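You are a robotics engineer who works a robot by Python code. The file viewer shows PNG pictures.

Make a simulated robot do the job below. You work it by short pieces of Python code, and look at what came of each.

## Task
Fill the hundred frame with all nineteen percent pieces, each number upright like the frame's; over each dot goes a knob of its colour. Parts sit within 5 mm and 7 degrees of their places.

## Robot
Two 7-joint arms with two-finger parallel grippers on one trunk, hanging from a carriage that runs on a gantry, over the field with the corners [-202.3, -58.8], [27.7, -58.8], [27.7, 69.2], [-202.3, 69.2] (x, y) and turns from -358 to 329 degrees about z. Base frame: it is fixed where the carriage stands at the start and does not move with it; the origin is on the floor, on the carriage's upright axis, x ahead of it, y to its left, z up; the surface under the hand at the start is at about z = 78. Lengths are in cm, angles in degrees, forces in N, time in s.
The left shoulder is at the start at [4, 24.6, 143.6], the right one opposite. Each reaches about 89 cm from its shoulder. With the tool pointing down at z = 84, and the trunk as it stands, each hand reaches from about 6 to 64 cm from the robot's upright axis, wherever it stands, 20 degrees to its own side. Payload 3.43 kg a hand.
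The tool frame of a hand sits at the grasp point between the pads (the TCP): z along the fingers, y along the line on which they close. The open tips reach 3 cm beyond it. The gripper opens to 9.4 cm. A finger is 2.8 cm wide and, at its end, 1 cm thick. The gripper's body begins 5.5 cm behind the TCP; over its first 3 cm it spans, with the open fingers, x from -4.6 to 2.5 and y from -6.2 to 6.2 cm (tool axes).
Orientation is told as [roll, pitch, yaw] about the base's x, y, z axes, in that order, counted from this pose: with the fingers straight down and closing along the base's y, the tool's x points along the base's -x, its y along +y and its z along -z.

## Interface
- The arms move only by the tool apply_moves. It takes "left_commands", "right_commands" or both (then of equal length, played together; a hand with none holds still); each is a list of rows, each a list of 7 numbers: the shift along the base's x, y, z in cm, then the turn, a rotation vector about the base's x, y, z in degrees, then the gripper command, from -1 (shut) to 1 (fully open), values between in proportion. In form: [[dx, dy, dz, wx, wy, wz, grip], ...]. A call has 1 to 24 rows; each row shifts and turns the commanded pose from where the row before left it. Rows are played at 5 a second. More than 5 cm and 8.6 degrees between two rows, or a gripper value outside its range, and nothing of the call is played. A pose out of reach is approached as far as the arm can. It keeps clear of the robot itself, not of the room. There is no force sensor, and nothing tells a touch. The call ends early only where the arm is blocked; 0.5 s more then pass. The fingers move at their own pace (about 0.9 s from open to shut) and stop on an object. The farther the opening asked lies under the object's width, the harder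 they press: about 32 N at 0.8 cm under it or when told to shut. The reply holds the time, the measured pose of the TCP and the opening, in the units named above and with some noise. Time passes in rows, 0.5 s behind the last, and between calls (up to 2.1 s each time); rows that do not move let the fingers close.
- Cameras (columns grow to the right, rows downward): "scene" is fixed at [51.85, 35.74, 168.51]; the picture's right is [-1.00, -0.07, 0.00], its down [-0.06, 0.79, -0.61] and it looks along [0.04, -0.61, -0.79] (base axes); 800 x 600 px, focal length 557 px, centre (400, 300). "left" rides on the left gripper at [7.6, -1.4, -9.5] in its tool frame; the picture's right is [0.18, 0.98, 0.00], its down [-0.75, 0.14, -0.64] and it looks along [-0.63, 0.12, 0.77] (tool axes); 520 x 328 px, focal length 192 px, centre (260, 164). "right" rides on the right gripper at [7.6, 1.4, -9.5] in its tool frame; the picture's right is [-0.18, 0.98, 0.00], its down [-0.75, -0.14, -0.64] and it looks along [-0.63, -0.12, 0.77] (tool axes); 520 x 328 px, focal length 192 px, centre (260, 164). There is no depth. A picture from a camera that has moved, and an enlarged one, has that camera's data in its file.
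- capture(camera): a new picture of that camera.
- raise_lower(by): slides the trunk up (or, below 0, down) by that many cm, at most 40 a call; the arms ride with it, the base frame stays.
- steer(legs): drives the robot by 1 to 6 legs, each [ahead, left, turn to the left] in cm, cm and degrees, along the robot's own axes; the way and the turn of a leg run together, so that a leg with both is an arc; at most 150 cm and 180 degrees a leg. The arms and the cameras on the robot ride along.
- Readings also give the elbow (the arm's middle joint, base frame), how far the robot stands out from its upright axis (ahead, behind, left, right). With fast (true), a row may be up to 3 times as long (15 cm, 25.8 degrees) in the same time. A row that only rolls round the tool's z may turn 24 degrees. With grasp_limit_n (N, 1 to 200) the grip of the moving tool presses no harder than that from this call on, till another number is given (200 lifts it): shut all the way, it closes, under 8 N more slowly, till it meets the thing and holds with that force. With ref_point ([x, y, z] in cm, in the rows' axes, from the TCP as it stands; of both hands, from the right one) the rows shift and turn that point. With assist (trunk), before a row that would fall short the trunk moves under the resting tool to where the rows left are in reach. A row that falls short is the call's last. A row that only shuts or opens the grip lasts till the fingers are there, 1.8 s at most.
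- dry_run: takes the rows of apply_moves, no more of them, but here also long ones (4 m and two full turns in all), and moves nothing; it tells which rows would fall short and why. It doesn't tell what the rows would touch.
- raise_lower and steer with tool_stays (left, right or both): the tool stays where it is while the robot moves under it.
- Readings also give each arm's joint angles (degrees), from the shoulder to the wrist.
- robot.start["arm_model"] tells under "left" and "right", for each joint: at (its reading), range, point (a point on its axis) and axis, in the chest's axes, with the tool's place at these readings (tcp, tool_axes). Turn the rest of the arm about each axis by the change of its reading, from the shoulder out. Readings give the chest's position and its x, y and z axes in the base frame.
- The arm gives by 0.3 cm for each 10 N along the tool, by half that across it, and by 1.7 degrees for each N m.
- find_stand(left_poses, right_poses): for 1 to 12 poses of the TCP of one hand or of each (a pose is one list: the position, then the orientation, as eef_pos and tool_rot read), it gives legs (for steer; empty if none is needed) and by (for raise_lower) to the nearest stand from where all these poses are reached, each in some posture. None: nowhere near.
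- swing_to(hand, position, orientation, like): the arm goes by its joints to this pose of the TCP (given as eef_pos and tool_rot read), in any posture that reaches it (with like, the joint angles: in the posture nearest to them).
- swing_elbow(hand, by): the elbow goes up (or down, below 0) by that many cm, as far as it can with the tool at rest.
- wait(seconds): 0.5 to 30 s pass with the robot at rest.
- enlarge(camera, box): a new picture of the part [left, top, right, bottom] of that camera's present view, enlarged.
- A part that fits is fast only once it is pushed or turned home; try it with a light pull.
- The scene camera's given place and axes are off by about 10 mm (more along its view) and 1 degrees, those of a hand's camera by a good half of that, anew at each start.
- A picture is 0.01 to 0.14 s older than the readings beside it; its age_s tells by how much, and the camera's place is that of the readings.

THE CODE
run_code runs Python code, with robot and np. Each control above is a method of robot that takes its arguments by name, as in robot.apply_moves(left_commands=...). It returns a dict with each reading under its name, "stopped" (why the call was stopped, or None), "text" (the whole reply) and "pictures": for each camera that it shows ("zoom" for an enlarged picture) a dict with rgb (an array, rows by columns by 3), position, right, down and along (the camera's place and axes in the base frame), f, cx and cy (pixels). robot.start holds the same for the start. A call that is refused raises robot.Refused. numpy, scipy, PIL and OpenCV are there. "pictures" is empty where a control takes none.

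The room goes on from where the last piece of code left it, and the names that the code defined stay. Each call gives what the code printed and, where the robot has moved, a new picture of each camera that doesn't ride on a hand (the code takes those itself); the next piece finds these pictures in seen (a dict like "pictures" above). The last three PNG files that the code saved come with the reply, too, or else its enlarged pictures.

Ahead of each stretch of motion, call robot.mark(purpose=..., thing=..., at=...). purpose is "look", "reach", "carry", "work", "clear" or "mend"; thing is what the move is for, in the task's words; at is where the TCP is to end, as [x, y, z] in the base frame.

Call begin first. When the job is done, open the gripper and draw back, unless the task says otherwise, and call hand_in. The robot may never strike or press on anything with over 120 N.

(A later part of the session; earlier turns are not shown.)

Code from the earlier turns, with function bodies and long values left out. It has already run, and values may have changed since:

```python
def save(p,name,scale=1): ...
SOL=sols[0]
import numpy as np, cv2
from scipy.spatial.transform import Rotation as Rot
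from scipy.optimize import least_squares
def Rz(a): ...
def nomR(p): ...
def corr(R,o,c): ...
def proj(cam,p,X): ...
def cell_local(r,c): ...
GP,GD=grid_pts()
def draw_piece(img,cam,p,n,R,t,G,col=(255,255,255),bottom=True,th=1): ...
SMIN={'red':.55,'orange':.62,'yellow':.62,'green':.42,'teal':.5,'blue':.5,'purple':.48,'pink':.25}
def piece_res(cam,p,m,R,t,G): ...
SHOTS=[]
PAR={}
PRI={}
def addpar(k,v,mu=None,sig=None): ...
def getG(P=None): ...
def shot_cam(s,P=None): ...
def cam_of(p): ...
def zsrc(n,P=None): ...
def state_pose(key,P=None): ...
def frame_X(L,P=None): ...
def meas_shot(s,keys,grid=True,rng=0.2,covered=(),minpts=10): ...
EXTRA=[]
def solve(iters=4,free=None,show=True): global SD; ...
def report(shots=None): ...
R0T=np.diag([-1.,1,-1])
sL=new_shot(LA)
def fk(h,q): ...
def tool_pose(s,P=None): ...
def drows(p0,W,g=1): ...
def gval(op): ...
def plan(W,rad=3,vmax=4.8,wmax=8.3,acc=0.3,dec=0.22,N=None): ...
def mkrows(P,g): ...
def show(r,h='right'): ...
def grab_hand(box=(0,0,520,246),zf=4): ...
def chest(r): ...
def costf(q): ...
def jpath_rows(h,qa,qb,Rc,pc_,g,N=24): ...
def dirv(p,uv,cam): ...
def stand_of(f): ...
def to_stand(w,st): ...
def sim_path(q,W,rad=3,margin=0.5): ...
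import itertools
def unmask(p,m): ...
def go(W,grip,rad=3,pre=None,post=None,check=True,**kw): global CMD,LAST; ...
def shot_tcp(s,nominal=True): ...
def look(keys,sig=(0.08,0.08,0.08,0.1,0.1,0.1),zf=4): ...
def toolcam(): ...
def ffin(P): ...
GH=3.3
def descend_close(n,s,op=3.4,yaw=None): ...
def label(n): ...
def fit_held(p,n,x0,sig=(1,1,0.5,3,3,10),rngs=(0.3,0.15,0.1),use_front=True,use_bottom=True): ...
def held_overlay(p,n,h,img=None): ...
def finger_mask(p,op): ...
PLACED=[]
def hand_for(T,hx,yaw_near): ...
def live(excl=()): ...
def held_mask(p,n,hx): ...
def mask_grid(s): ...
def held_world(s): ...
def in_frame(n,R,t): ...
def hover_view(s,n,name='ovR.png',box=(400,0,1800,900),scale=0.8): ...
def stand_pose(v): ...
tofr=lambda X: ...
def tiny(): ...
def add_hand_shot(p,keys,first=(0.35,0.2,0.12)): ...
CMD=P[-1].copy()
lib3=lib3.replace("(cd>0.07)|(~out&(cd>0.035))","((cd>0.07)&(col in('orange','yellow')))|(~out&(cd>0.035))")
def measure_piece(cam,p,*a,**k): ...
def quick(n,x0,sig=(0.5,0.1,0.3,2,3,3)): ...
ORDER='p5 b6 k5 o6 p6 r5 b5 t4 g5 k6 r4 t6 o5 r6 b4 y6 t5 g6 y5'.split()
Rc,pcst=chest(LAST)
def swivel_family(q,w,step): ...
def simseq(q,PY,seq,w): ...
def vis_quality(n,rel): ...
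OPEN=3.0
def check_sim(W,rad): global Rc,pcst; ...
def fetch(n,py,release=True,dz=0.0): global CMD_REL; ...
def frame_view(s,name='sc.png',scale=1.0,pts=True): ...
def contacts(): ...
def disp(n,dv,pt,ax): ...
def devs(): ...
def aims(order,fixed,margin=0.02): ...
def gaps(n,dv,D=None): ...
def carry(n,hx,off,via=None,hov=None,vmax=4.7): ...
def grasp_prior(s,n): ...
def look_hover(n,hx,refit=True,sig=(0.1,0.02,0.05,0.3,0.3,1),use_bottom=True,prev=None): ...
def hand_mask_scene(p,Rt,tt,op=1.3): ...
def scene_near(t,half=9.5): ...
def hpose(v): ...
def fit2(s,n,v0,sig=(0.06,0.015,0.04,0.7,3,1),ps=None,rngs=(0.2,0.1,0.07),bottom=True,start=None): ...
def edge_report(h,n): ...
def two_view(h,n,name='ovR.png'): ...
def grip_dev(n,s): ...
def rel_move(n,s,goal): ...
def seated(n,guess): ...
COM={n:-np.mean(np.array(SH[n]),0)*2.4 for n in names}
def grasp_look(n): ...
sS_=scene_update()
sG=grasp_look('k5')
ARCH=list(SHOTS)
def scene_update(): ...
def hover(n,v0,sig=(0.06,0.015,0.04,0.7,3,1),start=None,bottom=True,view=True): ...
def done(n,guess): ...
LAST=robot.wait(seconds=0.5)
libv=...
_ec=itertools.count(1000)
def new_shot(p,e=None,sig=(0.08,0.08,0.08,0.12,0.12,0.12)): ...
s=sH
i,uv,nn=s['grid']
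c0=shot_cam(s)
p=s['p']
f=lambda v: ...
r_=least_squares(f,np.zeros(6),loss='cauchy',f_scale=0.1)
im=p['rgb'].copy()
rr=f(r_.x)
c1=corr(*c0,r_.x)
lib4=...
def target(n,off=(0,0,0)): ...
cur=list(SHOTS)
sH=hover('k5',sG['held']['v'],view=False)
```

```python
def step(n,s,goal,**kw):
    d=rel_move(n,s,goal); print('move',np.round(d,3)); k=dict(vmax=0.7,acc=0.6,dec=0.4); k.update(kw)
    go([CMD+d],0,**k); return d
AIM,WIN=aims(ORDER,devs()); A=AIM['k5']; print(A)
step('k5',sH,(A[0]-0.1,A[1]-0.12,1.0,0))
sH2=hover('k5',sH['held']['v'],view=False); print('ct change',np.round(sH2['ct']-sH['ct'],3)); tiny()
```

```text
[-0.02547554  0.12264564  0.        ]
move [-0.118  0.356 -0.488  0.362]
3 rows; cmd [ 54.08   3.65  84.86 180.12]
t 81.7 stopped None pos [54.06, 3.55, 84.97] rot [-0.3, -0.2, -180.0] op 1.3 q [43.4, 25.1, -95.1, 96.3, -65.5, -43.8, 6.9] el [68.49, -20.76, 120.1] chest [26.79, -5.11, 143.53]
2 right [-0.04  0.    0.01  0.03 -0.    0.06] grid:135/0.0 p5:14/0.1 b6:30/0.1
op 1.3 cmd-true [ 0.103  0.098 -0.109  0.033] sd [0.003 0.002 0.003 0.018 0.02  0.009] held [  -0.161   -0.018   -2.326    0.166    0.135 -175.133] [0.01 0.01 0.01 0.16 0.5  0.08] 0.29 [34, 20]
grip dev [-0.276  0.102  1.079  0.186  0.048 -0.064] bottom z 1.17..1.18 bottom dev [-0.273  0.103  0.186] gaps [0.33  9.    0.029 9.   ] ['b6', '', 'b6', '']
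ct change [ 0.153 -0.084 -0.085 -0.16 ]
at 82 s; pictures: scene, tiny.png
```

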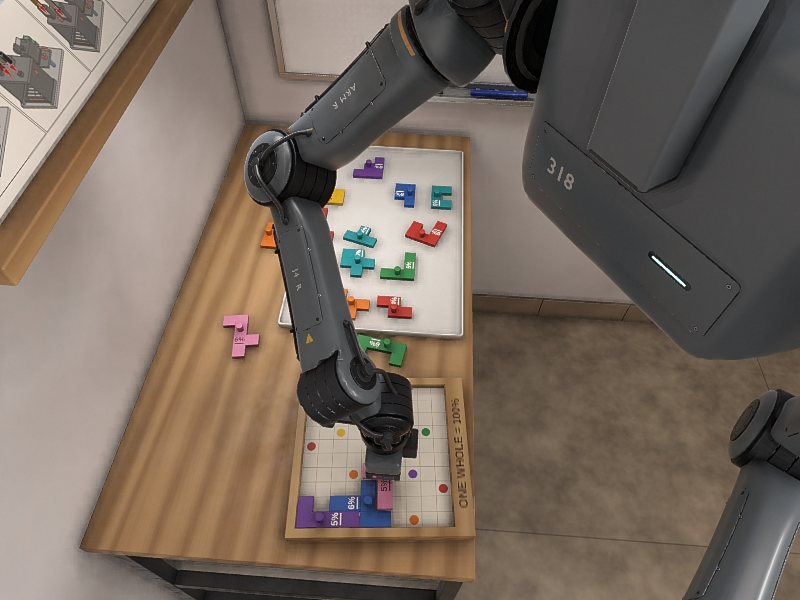

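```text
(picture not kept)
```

```python
def jac():
    Rc,pcst=chest(LAST); p,R,P,A=fk('right',np.array(LAST['right_joint angles'])); return np.r_[Rc@np.cross(A,p-P).T*np.pi/180,Rc@A.T]
def pose6(s):
    Rt,tt=tool_pose(s); return np.r_[tt,np.degrees(Rot.from_matrix(Rt@R0T@Rz(-s['cmd'][3])).as_rotvec())]-np.r_[s['cmd'][:3],0,0,0]
def dq_of(d):
    J=jac()*np.array([1,1,1,.35,.35,.35])[:,None]; return np.linalg.pinv(J)@(np.array([d[0],d[1],d[2],0,0,d[3]])*[1,1,1,.35,.35,.35])
print(np.round(jac(),2)); print('vertical',np.round(dq_of([0,0,-1,0]),2))
def err_report(a,b):
    d=b['cmd']-a['cmd']; e=pose6(b)-pose6(a); J=jac()*np.array([1,1,1,.35,.35,.35])[:,None]
    print('cmd',np.round(d,3),'err',np.round(e,3),'\n   dq cmd',np.round(dq_of(d),2),'dq read',np.round(b['q']-a['q'],1),'dq err',np.round(np.linalg.pinv(J)@(e*[1,1,1,.35,.35,.35]),2))
err_report(sH,sH2)
step('k5',sH2,(-0.15,0.02,0.5,0),N=4)
sH3=hover('k5',sH2['held']['v'],sig=(0.03,0.01,0.02,0.3,1,0.3),bottom=False,view=False); err_report(sH2,sH3); tiny()
```

```text
[[ 0.85  0.74  0.32 -0.58 -0.04 -0.33  0.  ]
 [ 0.57 -0.74  0.65  0.19  0.37 -0.04 -0.  ]
 [ 0.41 -0.21  0.35  0.37  0.    0.   -0.  ]
 [ 0.56 -0.6   0.75  0.58  0.71 -0.12 -0.  ]
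 [-0.83 -0.4  -0.01  0.48  0.09  0.99  0.  ]
 [-0.   -0.69 -0.66  0.66 -0.69  0.01 -1.  ]]
vertical [-0.54 -0.28 -0.62 -1.7   2.21  0.07 -2.05]
cmd [-0.118  0.356 -0.488  0.362] err [-0.153  0.084  0.085 -0.015  0.016  0.16 ] 
   dq cmd [-0.16 -0.77 -0.29 -1.32  0.86  0.12 -1.1 ] dq read [-0.2 -1.  -0.2 -1.3  0.5  0.  -0.8] dq err [ 0.02 -0.22  0.01  0.08 -0.31 -0.07  0.25]
move [ 0.132 -0.071 -0.579 -0.186]
4 rows; cmd [ 54.21   3.58  84.28 179.93]
t 82.9 stopped None pos [54.05, 3.53, 84.33] rot [-0.3, -0.2, -180.0] op 1.3 q [43.1, 25.0, -95.5, 95.3, -64.1, -43.7, 5.5] el [68.32, -20.85, 119.97] chest [26.79, -5.12, 143.53]
3 right [ 0.04  0.02  0.09 -0.01 -0.01 -0.01] grid:132/0.0 p5:14/0.1 b6:25/0.1
op 1.3 cmd-true [ 0.182  0.038 -0.06  -0.112] sd [0.002 0.002 0.003 0.016 0.019 0.008] held [  -0.158   -0.017   -2.322    0.148    0.092 -175.128] [0.01 0.01 0.01 0.14 0.47 0.1 ] 0.15 [17, 16]
grip dev [-0.227  0.085  0.457  0.15   0.089 -0.019] bottom z 0.54..0.56 bottom dev [-0.226  0.088  0.15 ] gaps [0.281 9.    0.047 9.   ] ['b6', '', 'b6', '']
cmd [ 0.132 -0.071 -0.579 -0.186] err [-0.079  0.059 -0.048  0.02   0.005  0.146] 
   dq cmd [-0.28  0.02 -0.31 -0.96  1.35  0.15 -1.18] dq read [-0.3 -0.1 -0.4 -1.   1.4  0.1 -1.4] dq err [-0.03 -0.15 -0.07 -0.12  0.09 -0.03 -0.14]
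at 83 s; pictures: scene, tiny.png
```

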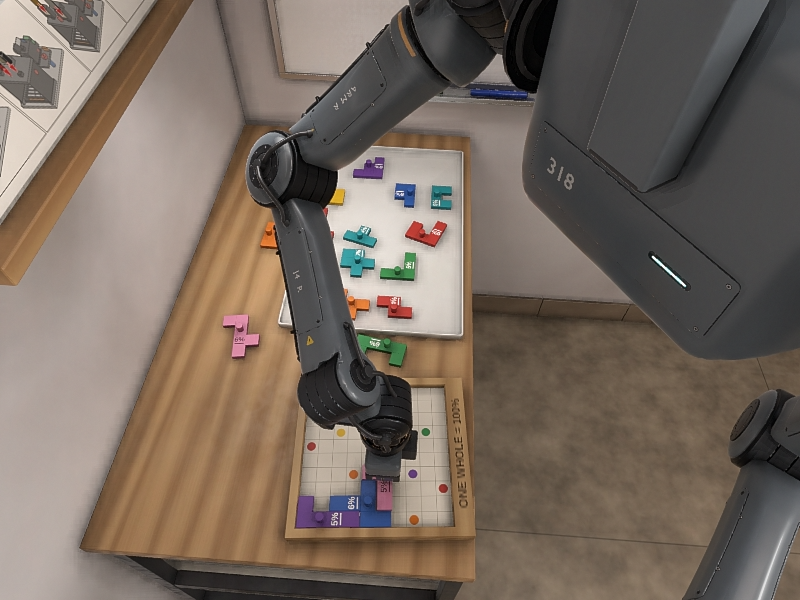

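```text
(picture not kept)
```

```python
def hold(k=3):
    global LAST
    LAST=robot.apply_moves(right_commands=[[0,0,0,0,0,0,-1.]]*k); show(LAST)
hold(3)
sH4=hover('k5',sH3['held']['v'],sig=(0.03,0.01,0.02,0.3,1,0.3),bottom=False,view=False); err_report(sH3,sH4); tiny()
for s in (sH,sH2,sH3,sH4):
    p_,R_,_,_=fk('right',s['q']); print(np.round(Rc@p_+pcst-s['cmd'][:3],2),np.round(s['read'][:3]-s['cmd'][:3],2),np.round(pose6(s),2))
```

```text
t 83.5 stopped None pos [54.06, 3.53, 84.34] rot [-0.3, -0.2, -180.0] op 1.3 q [43.1, 25.0, -95.5, 95.3, -64.1, -43.7, 5.5] el [68.32, -20.85, 119.97] chest [26.79, -5.12, 143.53]
4 right [ 0.03  0.02  0.1  -0.01 -0.02 -0.  ] grid:132/0.0 p5:14/0.1 b6:25/0.1
op 1.3 cmd-true [ 0.175  0.041 -0.071 -0.133] sd [0.002 0.002 0.003 0.016 0.019 0.008] held [  -0.153   -0.016   -2.322    0.136    0.217 -175.122] [0.01 0.01 0.01 0.14 0.47 0.09] 0.18 [18, 16]
grip dev [-0.225  0.082  0.467  0.177  0.092 -0.157] bottom z 0.55..0.57 bottom dev [-0.219  0.085  0.177] gaps [0.274 9.    0.048 9.   ] ['b6', '', 'b6', '']
cmd [0. 0. 0. 0.] err [ 0.007 -0.002  0.011  0.003 -0.012  0.021] 
   dq cmd [0. 0. 0. 0. 0. 0. 0.] dq read [0. 0. 0. 0. 0. 0. 0.] dq err [ 0.01  0.01 -0.    0.02 -0.02 -0.01 -0.  ]
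[-0.03 -0.16  0.03] [ 0.15 -0.13  0.12] [ 0.05 -0.18  0.02  0.23  0.06 -0.19]
[-0.15 -0.08  0.09] [-0.02 -0.1   0.11] [-0.1  -0.1   0.11  0.22  0.08 -0.03]
[-0.25 -0.04  0.07] [-0.16 -0.05  0.05] [-0.18 -0.04  0.06  0.24  0.08  0.11]
[-0.25 -0.04  0.07] [-0.15 -0.05  0.06] [-0.18 -0.04  0.07  0.24  0.07  0.13]
at 84 s; pictures: scene, tiny.png
```

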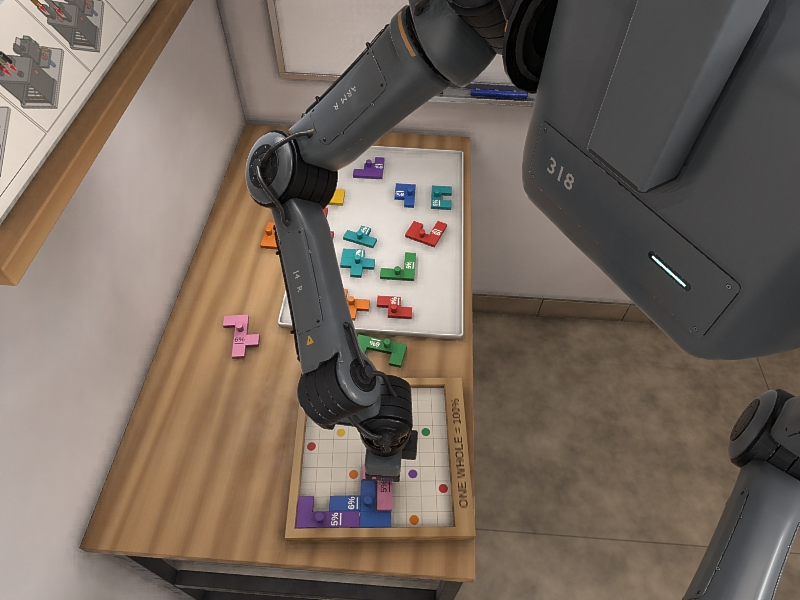

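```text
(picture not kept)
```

```python
step('k5',sH4,(A[0],A[1],0.0,0),N=3)
sH5=hover('k5',sH4['held']['v'],sig=(0.03,0.01,0.02,0.3,1,0.3),bottom=False,view=False); err_report(sH4,sH5); tiny()
```

```text
move [ 0.195  0.058 -0.467 -0.177]
3 rows; cmd [ 54.41   3.63  83.82 179.75]
t 84.4 stopped None pos [54.24, 3.58, 83.9] rot [-0.2, -0.2, 179.5] op 1.3 q [42.9, 24.8, -95.5, 94.2, -63.3, -43.5, 4.9] el [68.17, -20.7, 119.98] chest [26.8, -5.12, 143.53]
5 right [ 0.1   0.12 -0.1   0.02  0.04 -0.  ] grid:137/0.1 p5:14/0.0 b6:26/0.3
op 1.3 cmd-true [ 0.148  0.032 -0.085  0.157] sd [0.002 0.002 0.003 0.015 0.018 0.008] held [  -0.157   -0.016   -2.317    0.208    0.348 -175.182] [0.02 0.01 0.01 0.14 0.48 0.1 ] 0.21 [17, 13]
grip dev [ 0.006  0.124  0.019 -0.349 -0.095 -0.282] bottom z 0.10..0.13 bottom dev [ 0.016  0.121 -0.349] gaps [0.004 9.    0.021 9.   ] ['b6', '', 'b6', '']
cmd [ 0.195  0.058 -0.467 -0.177] err [ 0.027  0.009  0.013 -0.103 -0.01  -0.29 ] 
   dq cmd [-0.15 -0.12 -0.18 -1.    1.04  0.27 -0.98] dq read [-0.2 -0.2  0.  -1.1  0.8  0.2 -0.6] dq err [-0.02 -0.07  0.11 -0.09 -0.23  0.01  0.36]
at 84 s; pictures: scene, tiny.png
```

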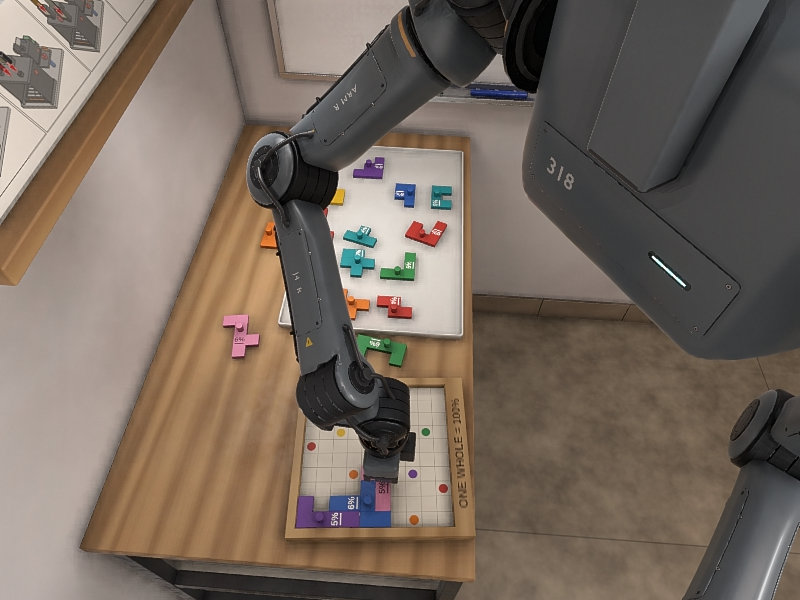

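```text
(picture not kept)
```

```python
LOG=[(sH,sH2),(sH2,sH3),(sH4,sH5)]
done('k5',sH5['bdev'])
fetch('o6',82,release='k5',dz=0.05)
sS_=scene_update(); sG=grasp_look('o6'); frame_view(sS_,scale=0.6)
```

```text
shelf 12.7 end q [ 28.  72. -88.  57. -31.  12.  34.] err 0.0
opened 3.0
19 rows; cmd [ 84.23 -48.34  82.26  82.  ]
t 90.5 stopped None pos [84.21, -48.41, 82.32] rot [0.0, -0.1, 81.9] op 1.32 q [27.6, 71.8, -86.9, 56.9, -31.3, 12.4, 33.5] el [66.58, -45.75, 132.02] chest [26.94, -5.22, 143.76]
frame moved [-0.  0.  0. -0.] | p5(0.041,0.057,0.20) b6(0.002,0.061,0.11) k5(-0.013,0.120,-0.47)
0 scene  grid:272/0.1 p5:24/0.1 b6:33/0.2 k5:44/0.4
1 right [ 0.14  0.04  0.05 -0.17  0.11  0.09] r5:27/0.2 t6:13/0.5 o5:15/1.4
op 1.32 cmd-true [ 0.12 -0.01  0.05  0.11] pred [   0.05   -0.01   -2.15 -173.85] held [   0.002   -0.014   -2.1      0.011   -0.149 -173.711] [0.02 0.01 0.02 0.24 0.18 0.09] 0.2 22 com [-0.13  1.19]
at 91 s; pictures: scene, sc.png
```

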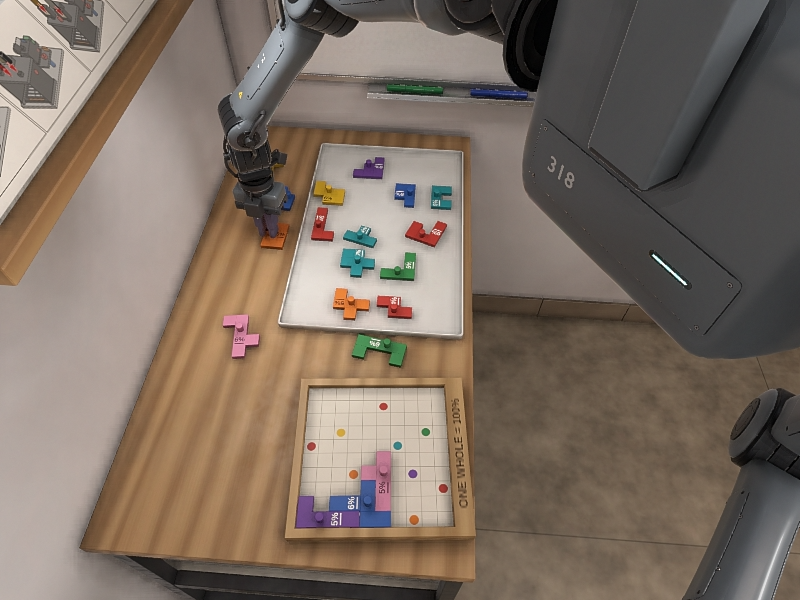

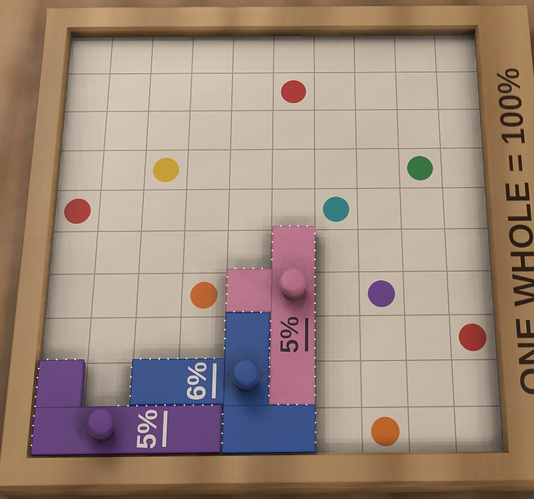

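```python
BIAS=np.array([0.1,-0.03,-0.03,0.0])
AIM,WIN=aims(ORDER,devs()); A=AIM['o6']; print('aim',A,{k:v for k,v in WIN.items() if v!=[None,None]})
carry('o6',sG['held']['x'],(A[0]-0.15,A[1]-0.15,0),hov=1.9)
sH=hover('o6',sG['held']['v'])
```

```text
aim [0.05480661 0.055      0.        ] {'r5': [np.float64(0.17), None], 'b5': [np.float64(0.17), None], 'g5': [np.float64(0.19), None], 'r4': [None, np.float64(0.39)], 't6': [np.float64(0.15), None], 'o5': [np.float64(0.21), None], 'r6': [np.float64(0.21), None], 'y6': [None, np.float64(0.16)], 't5': [np.float64(0.13), np.float64(0.16)], 'g6': [np.float64(0.15), np.float64(0.16)], 'y5': [np.float64(0.19), np.float64(0.28)]}
shelf 12.5 end q [ 43.  11. -94.  87. -71. -45.  15.] err 0.0
20 rows; cmd [ 49.06  10.13  85.53 178.47]
t 95.0 stopped None pos [49.05, 10.01, 85.79] rot [0.0, -0.3, 178.1] op 1.32 q [50.6, 9.6, -104.3, 88.8, -66.9, -38.0, 21.8] el [66.53, -11.06, 121.45] chest [26.76, -5.2, 143.69]
2 right [ 0.14 -0.04 -0.1  -0.06 -0.04 -0.01] grid:82/0.1 b6:22/0.2 k5:22/0.1
op 1.32 cmd-true [ 0.031  0.07  -0.214  0.315] sd [0.007 0.003 0.01  0.028 0.033 0.017] held [   0.041   -0.012   -2.107   -0.012    0.204 -173.705] [0.01 0.01 0.02 0.32 0.29 0.11] 0.11 [19, 12]
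grip dev [-0.078 -0.198  2.078 -0.308 -0.02  -0.007] bottom z 2.17..2.17 bottom dev [-0.078 -0.199 -0.308] gaps [0.15  9.    0.255 9.   ] ['b6', '', 'rim', '']
at 95 s; pictures: scene, ovR.png
```

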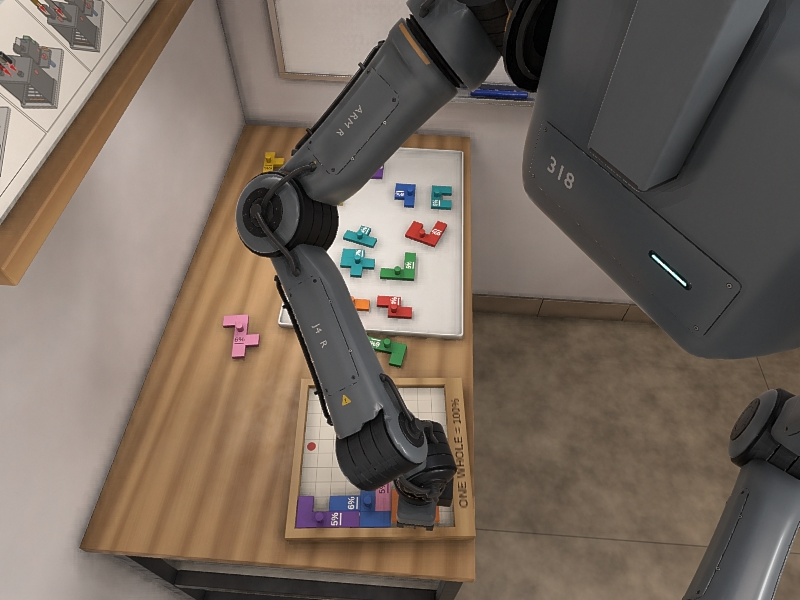

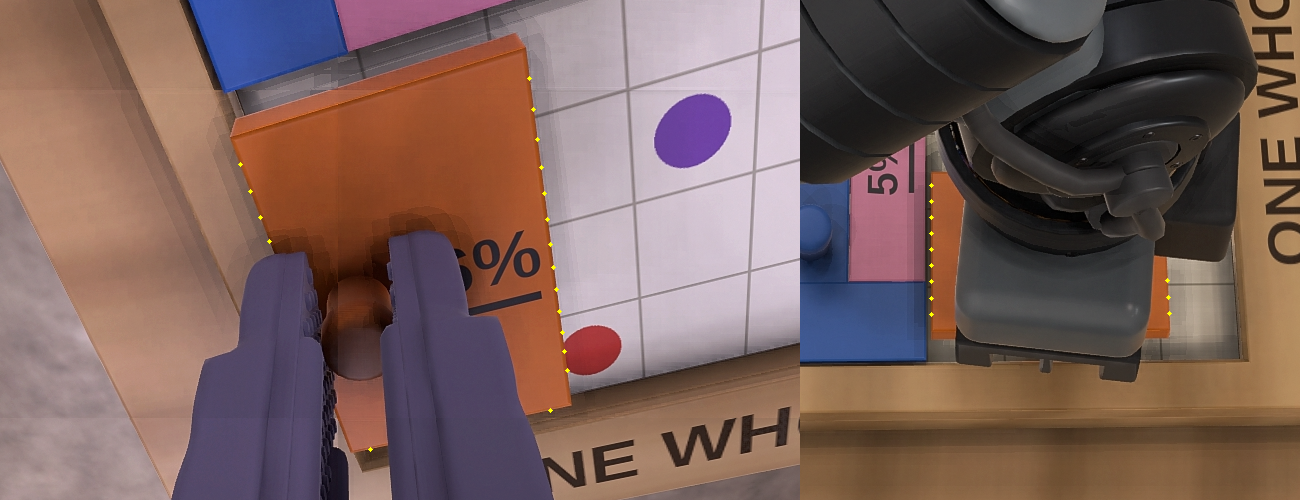

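```python
SMIN['orange']=0.52; SMIN['yellow']=0.52
TS=dict(sig=(0.03,0.01,0.02,0.3,1,0.3),view=False)
step('o6',sH,(A[0]-0.12,A[1]-0.12,1.0,0))
sH2=hover('o6',sH['held']['v'],**TS); err_report(sH,sH2); LOG.append((sH,sH2))
assert min(gaps('o6',sH2['bdev'])[0])>0.04
go([CMD+[0,0,-0.35,0]],0,N=2)
sH3=hover('o6',sH2['held']['v'],bottom=False,**TS); err_report(sH2,sH3); LOG.append((sH2,sH3))
step('o6',sH3,(A[0]-0.01,A[1],0.0,0),N=3)
sH4=hover('o6',sH2['held']['v'],bottom=False,**TS); err_report(sH3,sH4); LOG.append((sH3,sH4)); tiny()
```

```text
move [ 0.002  0.134 -1.078  0.308]
4 rows; cmd [ 49.06  10.26  84.46 178.78]
t 96.2 stopped None pos [49.07, 10.28, 84.68] rot [-0.2, -0.4, 178.6] op 1.32 q [49.9, 9.0, -105.1, 86.5, -64.6, -37.8, 19.2] el [66.52, -11.3, 120.84] chest [26.75, -5.2, 143.69]
3 right [ 0.04 -0.13 -0.04 -0.04 -0.03 -0.01] grid:76/0.1 b6:18/0.2 k5:17/0.1
op 1.32 cmd-true [ 0.056  0.041 -0.1    0.105] sd [0.006 0.003 0.009 0.028 0.031 0.017] held [   0.036   -0.012   -2.107   -0.044    0.147 -173.681] [0.01 0.01 0.01 0.23 0.32 0.09] 0.14 [19, 13]
grip dev [-0.082 -0.035  0.886  0.233  0.045  0.045] bottom z 0.97..0.98 bottom dev [-0.084 -0.033  0.233] gaps [0.156 9.    0.094 9.   ] ['b6', '', 'rim', '']
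cmd [ 0.002  0.134 -1.078  0.308] err [-0.024  0.028 -0.114  0.026  0.001  0.209] 
   dq cmd [-0.6  -0.55 -0.76 -2.15  2.03  0.29 -2.18] dq read [-0.7 -0.6 -0.8 -2.3  2.3  0.2 -2.6] dq err [-0.05 -0.09 -0.13 -0.22  0.25  0.04 -0.37]
2 rows; cmd [ 49.06  10.26  84.11 178.78]
t 96.8 stopped None pos [49.11, 10.28, 84.18] rot [-0.2, -0.4, 178.5] op 1.32 q [49.7, 8.9, -105.3, 85.7, -63.8, -37.7, 18.4] el [65.8, -11.2, 121.16] chest [26.75, -5.2, 143.69]
4 right [ 0.01  0.15  0.03  0.03  0.04 -0.05] grid:73/0.1 b6:18/0.2 k5:17/0.1
op 1.32 cmd-true [ 0.044 -0.003 -0.038  0.129] sd [0.006 0.003 0.008 0.027 0.032 0.017] held [   0.036   -0.012   -2.102   -0.057    0.214 -173.702] [0.01 0.01 0.01 0.21 0.26 0.09] 0.08 [20, 12]
grip dev [-0.067  0.009  0.479  0.189  0.061 -0.011] bottom z 0.57..0.57 bottom dev [-0.067  0.011  0.189] gaps [0.139 9.    0.052 9.   ] ['b6', '', 'rim', '']
cmd [ 0.    0.   -0.35  0.  ] err [ 0.012  0.044 -0.061  0.009  0.013 -0.024] 
   dq cmd [-0.22 -0.12 -0.24 -0.62  0.66  0.06 -0.6 ] dq read [-0.2 -0.1 -0.2 -0.8  0.8  0.1 -0.8] dq err [-0.03 -0.06 -0.02 -0.19  0.12  0.05 -0.13]
move [ 0.108  0.055 -0.479 -0.189]
3 rows; cmd [ 49.17  10.32  83.63 178.59]
t 97.7 stopped None pos [49.21, 10.21, 84.03] rot [-0.1, -0.4, 178.6] op 1.32 q [49.5, 8.7, -105.5, 84.9, -63.1, -37.5, 17.6] el [66.06, -11.24, 120.86] chest [26.75, -5.2, 143.69]
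5 right [ 0.03  0.04 -0.04 -0.02 -0.   -0.03] grid:72/0.1 b6:18/0.1 k5:17/0.1
op 1.32 cmd-true [ 0.057 -0.003 -0.13  -0.11 ] sd [0.005 0.003 0.008 0.027 0.031 0.017] held [   0.017   -0.013   -2.097   -0.01     0.264 -173.858] [0.01 0.01 0.01 0.21 0.26 0.09] 0.19 [21, 12]
grip dev [ 0.052  0.054  0.097  0.083 -0.026 -0.068] bottom z 0.18..0.20 bottom dev [0.054 0.053 0.083] gaps [0.02  9.    0.017 9.   ] ['b6', '', 'rim', '']
cmd [ 0.108  0.055 -0.479 -0.189] err [-0.013  0.     0.092 -0.033 -0.016  0.239] 
   dq cmd [-0.26 -0.15 -0.25 -1.    0.9   0.19 -0.79] dq read [-0.2 -0.2 -0.2 -0.8  0.7  0.2 -0.8] dq err [ 0.09 -0.02  0.01  0.14 -0.2   0.01  0.  ]
at 98 s; pictures: scene, tiny.png
```

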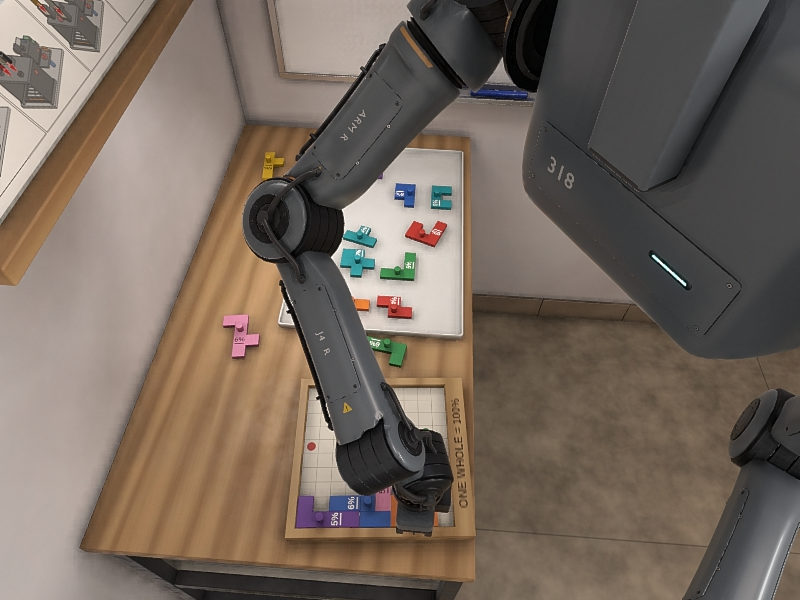

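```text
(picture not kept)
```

```python
done('o6',sH4['bdev'])
fetch('p6',225,release='o6',dz=0.05)
sS_=scene_update(); sG=grasp_look('p6'); two_view(sG['held'],'p6')
```

```text
shelf 11.2 end q [  -7.   63. -129.   25.   44.   22.  -59.] err 0.0
opened 3.02
24 rows; cmd [ 64.69 -72.42  82.76 225.  ]
t 105.6 stopped None pos [64.8, -72.52, 82.85] rot [-0.2, -0.4, -135.1] op 1.32 q [-7.4, 67.6, -114.9, 32.9, 34.0, 26.9, -73.5] el [57.94, -50.47, 128.66] chest [26.85, -5.18, 143.52]
frame moved [-0. -0.  0.  0.] | p5(0.040,0.057,0.20) b6(0.002,0.061,0.12) k5(-0.013,0.122,-0.50) o6(0.053,0.052,0.08)
0 scene  grid:245/0.1 p5:24/0.1 b6:33/0.2 k5:44/0.4 o6:32/0.5
1 right [ 0.02 -0.08  0.03  0.02  0.13 -0.01] b5:29/0.2 t5:28/0.2
op 1.32 cmd-true [-0.18 -0.   -0.03  0.06] pred [   0.15   -0.23   -2.24 -134.42] held [   0.143   -0.01    -2.238    0.03     0.331 -134.624] [0.02 0.02 0.03 0.28 0.2  0.38] 0.02 7 com [ 0.01 -1.13]
at 106 s; pictures: scene, ovR.png
```

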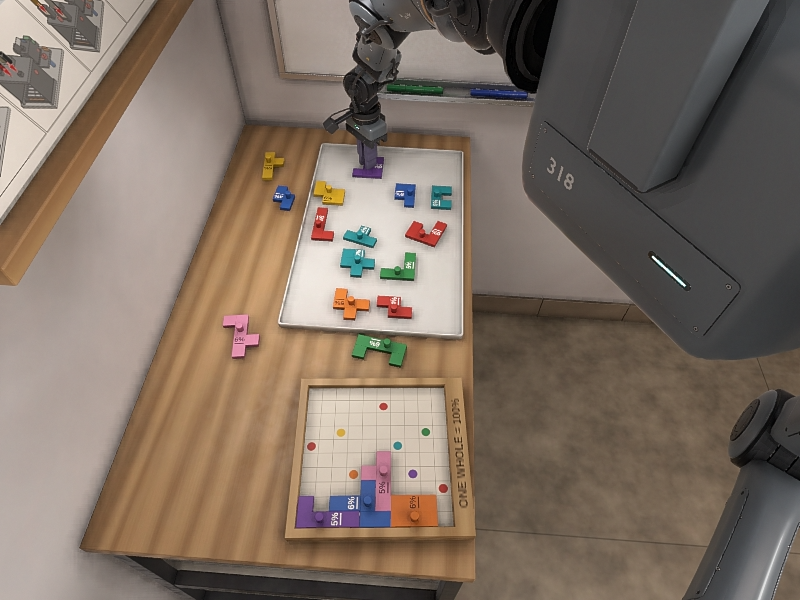

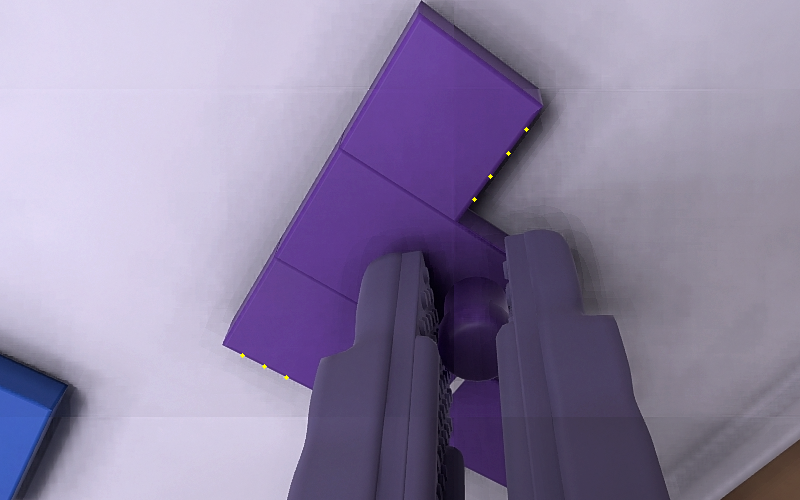

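```python
lib3=lib3.replace("ib=np.where(side>0.08)[0]","ib=np.where(side>0.01)[0]").replace("'orange':.62,'yellow':.62","'orange':.52,'yellow':.52")
exec(lib3); _mp0=measure_piece
def measure_piece(cam,p,*a,**k): return unmask(p,_mp0(cam,p,*a,**k))
AIM,WIN=aims(ORDER,devs()); A=AIM['p6']; print('aim',A)
carry('p6',sG['held']['x'],(A[0]-0.15,A[1]-0.15,0),hov=1.8)
sH=hover('p6',sG['held']['v'])
```

```text
aim [0.01552226 0.10702383 0.        ]
shelf 13.7 end q [ 37.  23. -91.  99. -71. -51.  52.] err 0.0
22 rows; cmd [ 49.7    2.92  85.57 139.39]
t 110.5 stopped None pos [49.9, 2.63, 85.81] rot [-0.2, 0.0, 139.5] op 1.32 q [41.9, 23.0, -97.0, 100.2, -68.7, -47.9, 54.9] el [67.48, -20.25, 119.18] chest [26.86, -5.18, 143.49]
2 right [ 0.06  0.09 -0.07 -0.04 -0.06 -0.04] grid:69/0.1 p5:14/0.1 b6:33/0.3 k5:23/0.4
op 1.32 cmd-true [-0.179  0.205 -0.081 -0.133] sd [0.004 0.004 0.004 0.032 0.03  0.008] held [   0.124   -0.02    -2.264    0.599   -3.502 -135.07 ] [0.01 0.01 0.02 0.3  0.42 0.1 ] 0.57 [22, 14]
grip dev [ 0.148 -0.301  1.825 -0.26   2.057  2.702] bottom z 1.63..2.22 bottom dev [ 0.052 -0.227 -0.26 ] gaps [0.007 9.    0.338 9.   ] ['k5', '', 'o6', '']
at 110 s; pictures: scene, ovR.png
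```

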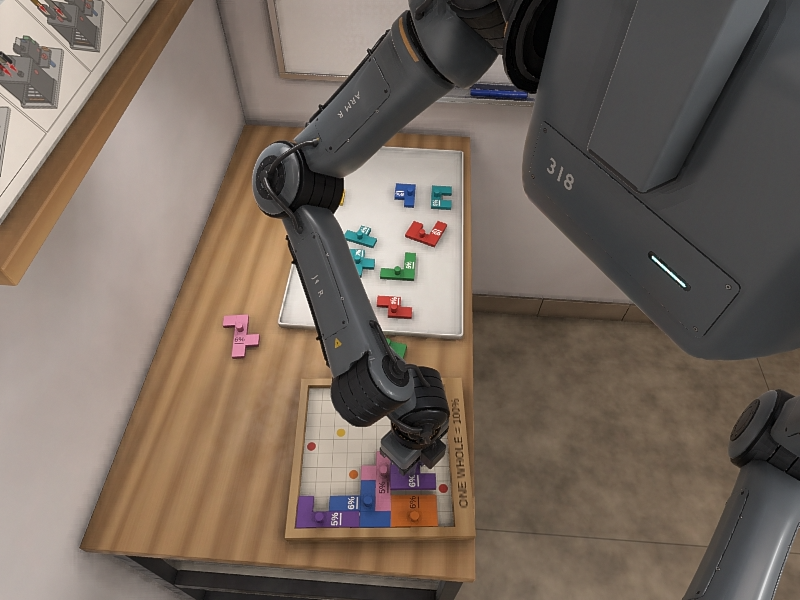

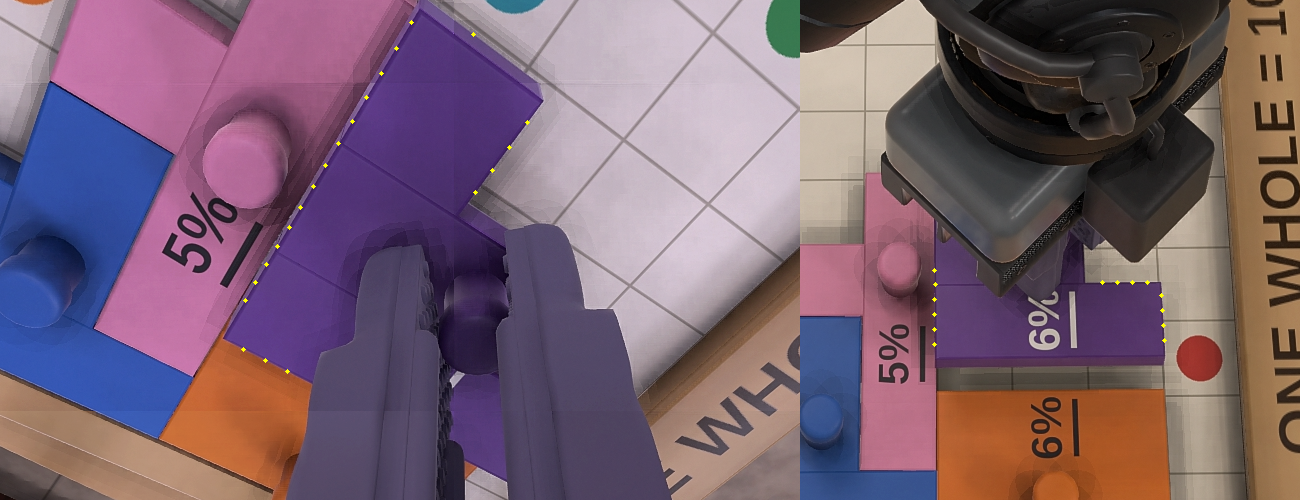

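```python
lib3=lib3.replace("ib=np.where(side>0.01)[0]","ib=np.where(side>0.15)[0]").replace("'purple':.42","'purple':.36")
exec(lib3); _mp0=measure_piece
def measure_piece(cam,p,*a,**k): return unmask(p,_mp0(cam,p,*a,**k))
SHOTS.pop(); sH=hover('p6',sG['held']['v'],view=False); edge_report(sH['held'],'p6')
a=held_overlay(sG['p'],'p6',sG['held']); b=held_overlay(sH['p'],'p6',sG['held']); c=held_overlay(sH['p'],'p6',sH['held'])
save(dict(rgb=np.hstack([q[190:740,840:1260] for q in (a,b,c)])),'f1.png')
```

```text
2 right [ 0.06  0.09 -0.07 -0.04 -0.06 -0.04] grid:69/0.1 p5:14/0.1 b6:32/0.3 k5:22/0.4
op 1.32 cmd-true [-0.179  0.205 -0.082 -0.133] sd [0.004 0.004 0.004 0.032 0.03  0.008] held [   0.156   -0.015   -2.232    0.346    0.33  -134.587] [0.01 0.01 0.02 0.25 0.3  0.09] 0.2 [12, 14]
grip dev [ 0.121 -0.282  1.857  0.17  -0.472 -0.183] bottom z 1.91..1.99 bottom dev [ 0.128 -0.299  0.17 ] gaps [-0.096  9.     0.425  9.   ] ['k5', '', 'o6', '']
    right (-1,0|-0.5|t)4:-0.001 (0,-1|1.5|b)4:0.002 (0,1|1.5|t)4:0.002
    scene (-1,0|1.5|t)4:-0.012 (0,-1|-0.5|t)4:-0.001 (1,0|1.5|t)6:-0.011
at 110 s; pictures: f1.png
```

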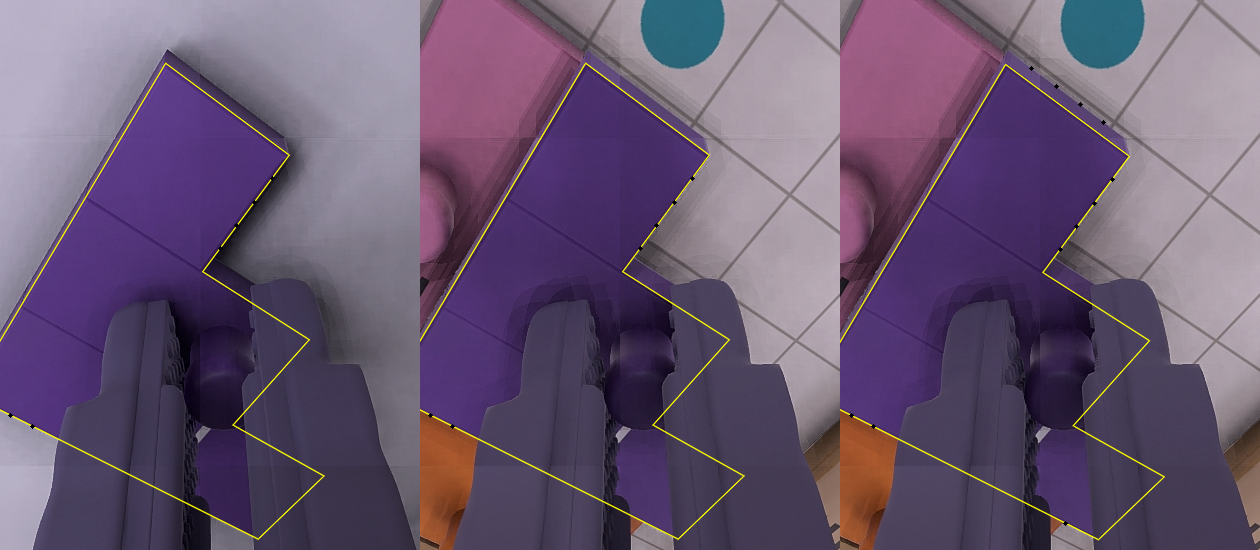

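```python
step('p6',sH,(A[0]-0.1,A[1]-0.18,1.05,0))
sH2=hover('p6',sH['held']['v'],bottom=False,**TS); err_report(sH,sH2); LOG.append((sH,sH2))
assert min(gaps('p6',sH2['bdev'])[0])>0.06
step('p6',sH2,(A[0],A[1]-0.02,0.0,0))
sH3=hover('p6',sH2['held']['v'],bottom=False,**TS); err_report(sH2,sH3); LOG.append((sH2,sH3)); tiny()
```

```text
move [-0.223  0.191 -0.807 -0.17 ]
3 rows; cmd [ 49.48   3.11  84.77 139.22]
t 111.4 stopped None pos [49.54, 2.94, 84.98] rot [-0.2, -0.1, 139.5] op 1.32 q [41.3, 22.2, -97.4, 98.6, -67.1, -48.1, 53.5] el [67.2, -19.98, 118.95] chest [26.85, -5.17, 143.49]
3 right [-0.16  0.07 -0.04 -0.09  0.05 -0.08] grid:61/0.1 p5:11/0.1 b6:31/0.2 k5:31/0.4
op 1.32 cmd-true [-0.045  0.073 -0.136 -0.324] sd [0.004 0.003 0.004 0.03  0.028 0.008] held [   0.156   -0.017   -2.231    0.335    0.348 -134.65 ] [0.01 0.01 0.01 0.19 0.29 0.1 ] 0.26 [8, 14]
grip dev [-0.206  0.072  1.105  0.128 -0.433 -0.19 ] bottom z 1.16..1.24 bottom dev [-0.199  0.056  0.128] gaps [0.238 9.    0.073 9.   ] ['k5', '', 'o6', '']
cmd [-0.223  0.191 -0.807 -0.17 ] err [-0.134  0.131  0.054  0.043  0.017  0.191] 
   dq cmd [-0.49 -0.59 -0.49 -1.59  1.8  -0.07 -1.42] dq read [-0.6 -0.8 -0.4 -1.6  1.6 -0.2 -1.4] dq err [ 0.01 -0.27  0.01 -0.04 -0.18 -0.04  0.09]
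move [ 0.22   0.034 -1.105 -0.128]
4 rows; cmd [ 49.7    3.15  83.66 139.09]
t 112.7 stopped None pos [49.89, 3.01, 83.91] rot [-0.1, -0.1, 139.0] op 1.32 q [40.9, 22.2, -97.9, 96.6, -64.3, -47.7, 51.1] el [66.84, -19.92, 118.75] chest [26.85, -5.18, 143.49]
4 right [-0.06  0.   -0.03 -0.01 -0.08  0.01] grid:61/0.6 p5:11/0.1 b6:31/0.3 k5:28/1.9
op 1.32 cmd-true [-0.081  0.081 -0.141  0.03 ] sd [0.003 0.003 0.004 0.027 0.027 0.008] held [   0.146   -0.017   -2.22     0.33    -0.251 -134.702] [0.01 0.01 0.01 0.19 0.29 0.1 ] 0.17 [8, 13]
grip dev [ 0.062  0.068  0.017 -0.406 -0.046  0.129] bottom z 0.10..0.12 bottom dev [ 0.057  0.067 -0.406] gaps [0.034 9.    0.035 9.   ] ['k5', '', 'o6', '']
cmd [ 0.22   0.034 -1.105 -0.128] err [ 0.036 -0.008  0.005 -0.037 -0.101 -0.354] 
   dq cmd [-0.36 -0.12 -0.7  -2.    2.8   0.43 -2.59] dq read [-0.4  0.  -0.5 -2.   2.8  0.4 -2.4] dq err [-0.05 -0.01  0.08 -0.02 -0.13 -0.12  0.39]
at 113 s; pictures: scene, tiny.png
```

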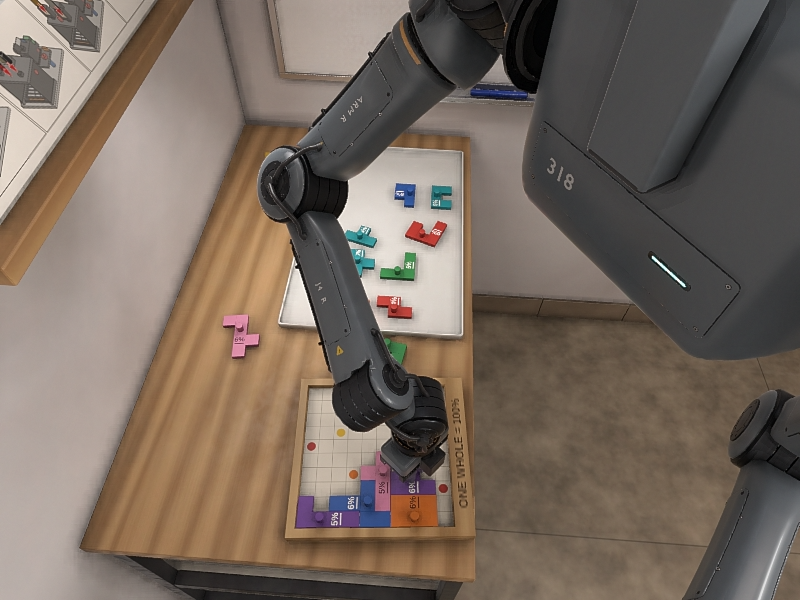

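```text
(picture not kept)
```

```python
done('p6',sH3['bdev'])
def fetch(n,py,release=True,dz=0.0,op0=None):
    global LAST,CMD
    x=PAR[('src',n)]; tgt=np.array([x[0]+0.03,x[1]-0.03,zsrc(n)+GH+dz]); ZT=87.4
    W=[np.r_[CMD[:2],ZT,CMD[3]],np.r_[tgt[:2],ZT-0.4,py],np.r_[tgt,py]]; rad=[(2.2,6),(6,2.4)]
    d,o=check_sim(W,rad); print('shelf',round(d,1),'end q',np.round(o[-1,4:11]),'err',round(o[:,14].max(),1)); assert d>9.5
    P=plan([CMD]+W,rad,vmax=4.93,wmax=8.5,acc=0.45,dec=0.25); k=len(P)-1; op0=op0 or OPEN
    g=np.full(k,gval(OPEN)); g[:3]=gval(op0)
    rows=mkrows(P,g); close=[[0,0,0,0,0,0,-1.]]; first=[[0,0,0,0,0,0,gval(op0)]]
    while len(rows)>24: first.append(rows.pop(0))
    dr=robot.dry_run(right_commands=drows(CMD,P[2::2].tolist()+[P[-1]],0))['text']
    if 'every row' not in dr: raise RuntimeError(dr)
    robot.mark(purpose='clear',thing=label(release),at=[float(CMD[0]),float(CMD[1]),ZT])
    LAST=robot.apply_moves(right_commands=first); print('opened',LAST['right_opening'],len(first),len(rows))
    robot.mark(purpose='reach',thing=label(n),at=[float(v) for v in tgt])
    for c in ([rows+close] if len(rows)<24 else [rows,close]):
        LAST=robot.apply_moves(right_commands=c)
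        if LAST['stopped']: show(LAST); raise RuntimeError(LAST['text'])
    CMD=P[-1].copy(); print('cmd',np.round(CMD,2)); show(LAST)
fetch('r5',-15,release='p6',dz=0.05)
sS_=scene_update(); sG=grasp_look('r5'); frame_view(sS_,scale=0.6)
```

```text
shelf 13.8 end q [ 18.  83. -93.  78. -15.   5. 138.] err 0.0
opened 3.02 1 22
cmd [ 73.61 -51.08  82.76 -15.  ]
t 119.9 stopped None pos [73.46, -51.17, 83.04] rot [0.1, 0.1, -15.2] op 1.29 q [14.2, 83.5, -88.7, 78.5, -15.6, 4.9, 137.5] el [63.77, -50.28, 136.81] chest [26.85, -5.18, 143.47]
frame moved [-0.  0.  0.  0.] | p5(0.039,0.057,0.20) b6(0.022,0.063,0.11) k5(0.048,0.133,-0.47) o6(0.054,0.058,-0.15) p6(0.060,0.067,-0.32)
0 scene  grid:220/0.1 p5:24/0.1 b6:33/0.3 k5:41/0.3 o6:32/0.4 p6:33/0.2
1 right [-0.3   0.16  0.21  0.24 -0.03  0.04] y6:40/1.1
op 1.29 cmd-true [ 0.36 -0.16 -0.55  0.08] pred [   0.36   -0.06   -2.75 -164.95] held [   0.178    0.003   -2.583   -0.55    -0.124 -165.166] [0.02 0.01 0.02 0.16 0.19 0.12] 0.88 22 com [-0.34 -0.59]
at 120 s; pictures: scene, sc.png
```

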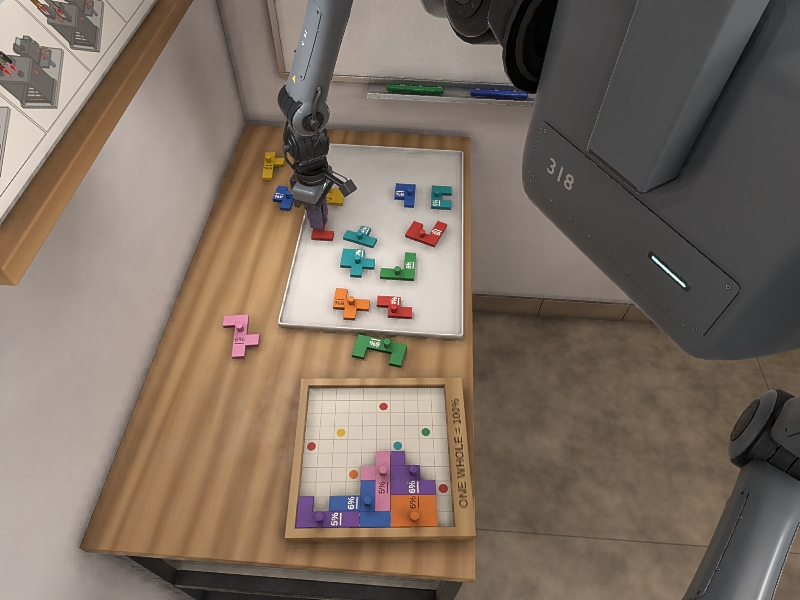

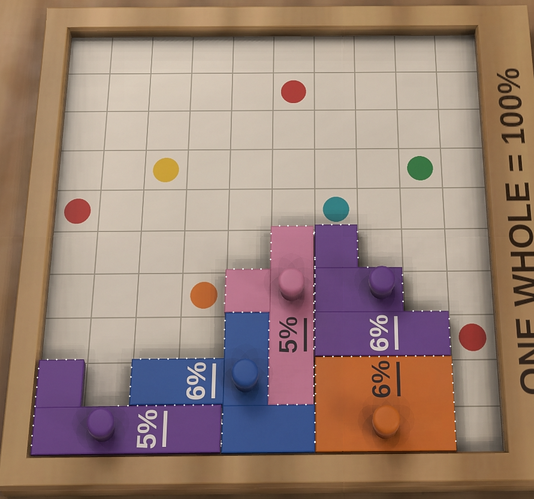

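```python
hover_view(sG,'r5',scale=0.7,box=(200,100,1700,900))
z=robot.enlarge(camera='scene',box=[275,170,375,245])['pictures']['zoom']; z['cam']='scene'; im=z['rgb'].copy()
for n in ('r5','y6'): draw_piece(im,cam_of(z),z,n,*state_pose(('src',n)),getG())
save(dict(rgb=im),'f1.png')
```

```text
at 120 s; pictures: ovR.png, f1.png
```

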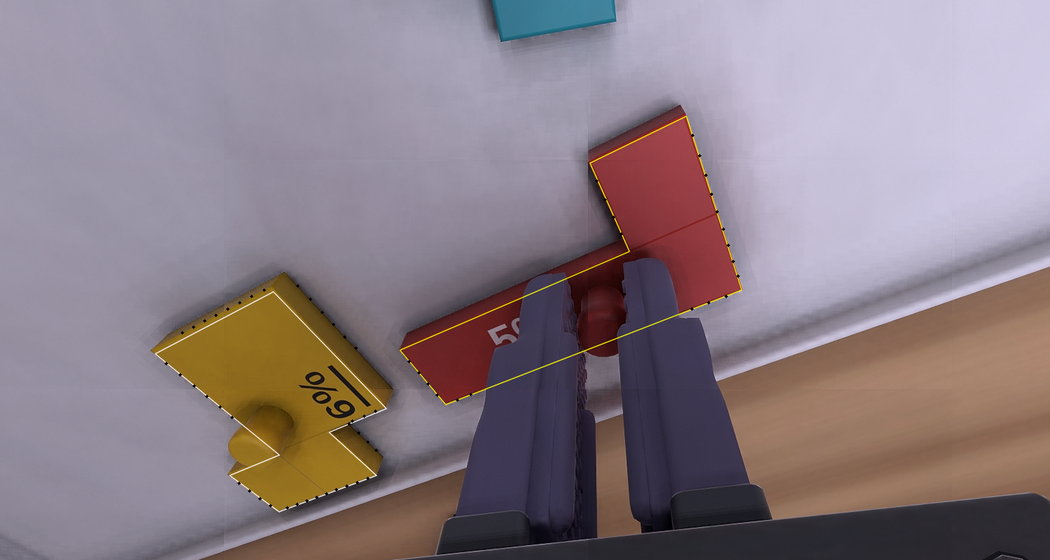

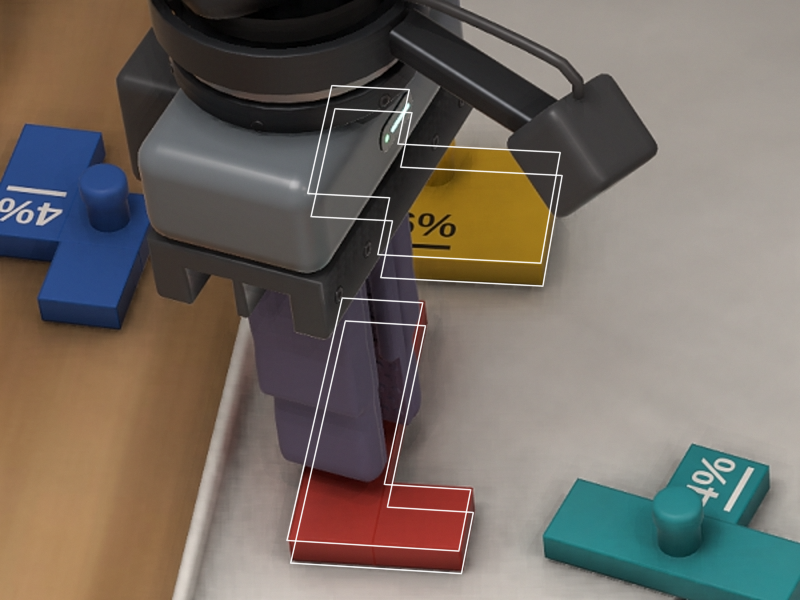

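```python
def lift(n,dz=2.9):
    robot.mark(purpose='carry',thing=label(n),at=[float(v) for v in target(n)[:3]+[0,0,3.3]])
    go([CMD+[0,0,dz,0]],0,vmax=2.0,acc=0.8,dec=0.8)
def lifted_look(n,v0):
    p=grab_hand(); fm=finger_mask(p,LAST['right_opening']); p['mask']=fm
    s=new_shot(p); s['fm']=fm; s['cmd']=CMD.copy()
    h=fit2(s,n,v0,sig=(0.3,0.02,0.2,0.4,0.5,2),rngs=(0.35,0.2,0.1,0.07)); s['held']=h; SHOTS.pop()
    print('op',LAST['right_opening'],'held',np.round(h['v'],3),np.round(h['sd'],2),round(h['res'],2),len(h['m']['idx']),'com',np.round(Rz(h['v'][5])[:2,:2]@COM[n],2)); edge_report(h,n)
    return s
lift('r5'); sG=lifted_look('r5',[0.1,-0.012,-2.48,0,0,-165.1]); two_view(sG['held'],'r5')
```

```text
3 rows; cmd [ 73.61 -51.08  85.66 -15.  ]
t 121.0 stopped None pos [73.56, -51.16, 85.92] rot [0.1, 0.1, -15.2] op 1.29 q [14.7, 88.1, -87.7, 83.9, -17.0, 4.1, 137.7] el [63.32, -50.9, 139.52] chest [26.85, -5.17, 143.47]
op 1.29 held [   0.124   -0.012   -2.484   -0.007    0.096 -164.888] [0.01 0.01 0.02 0.18 0.39 0.08] 0.09 33 com [-0.34 -0.59]
    right (-1,0|0.5|t)2:0.006 (0,-1|1.5|t)9:-0.001 (0,1|-0.5|t)4:-0.003 (0,1|2.5|t)4:-0.000 (1,0|0.5|b)10:-0.000 (1,0|1.5|b)4:0.001
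at 121 s; pictures: scene, ovR.png
```

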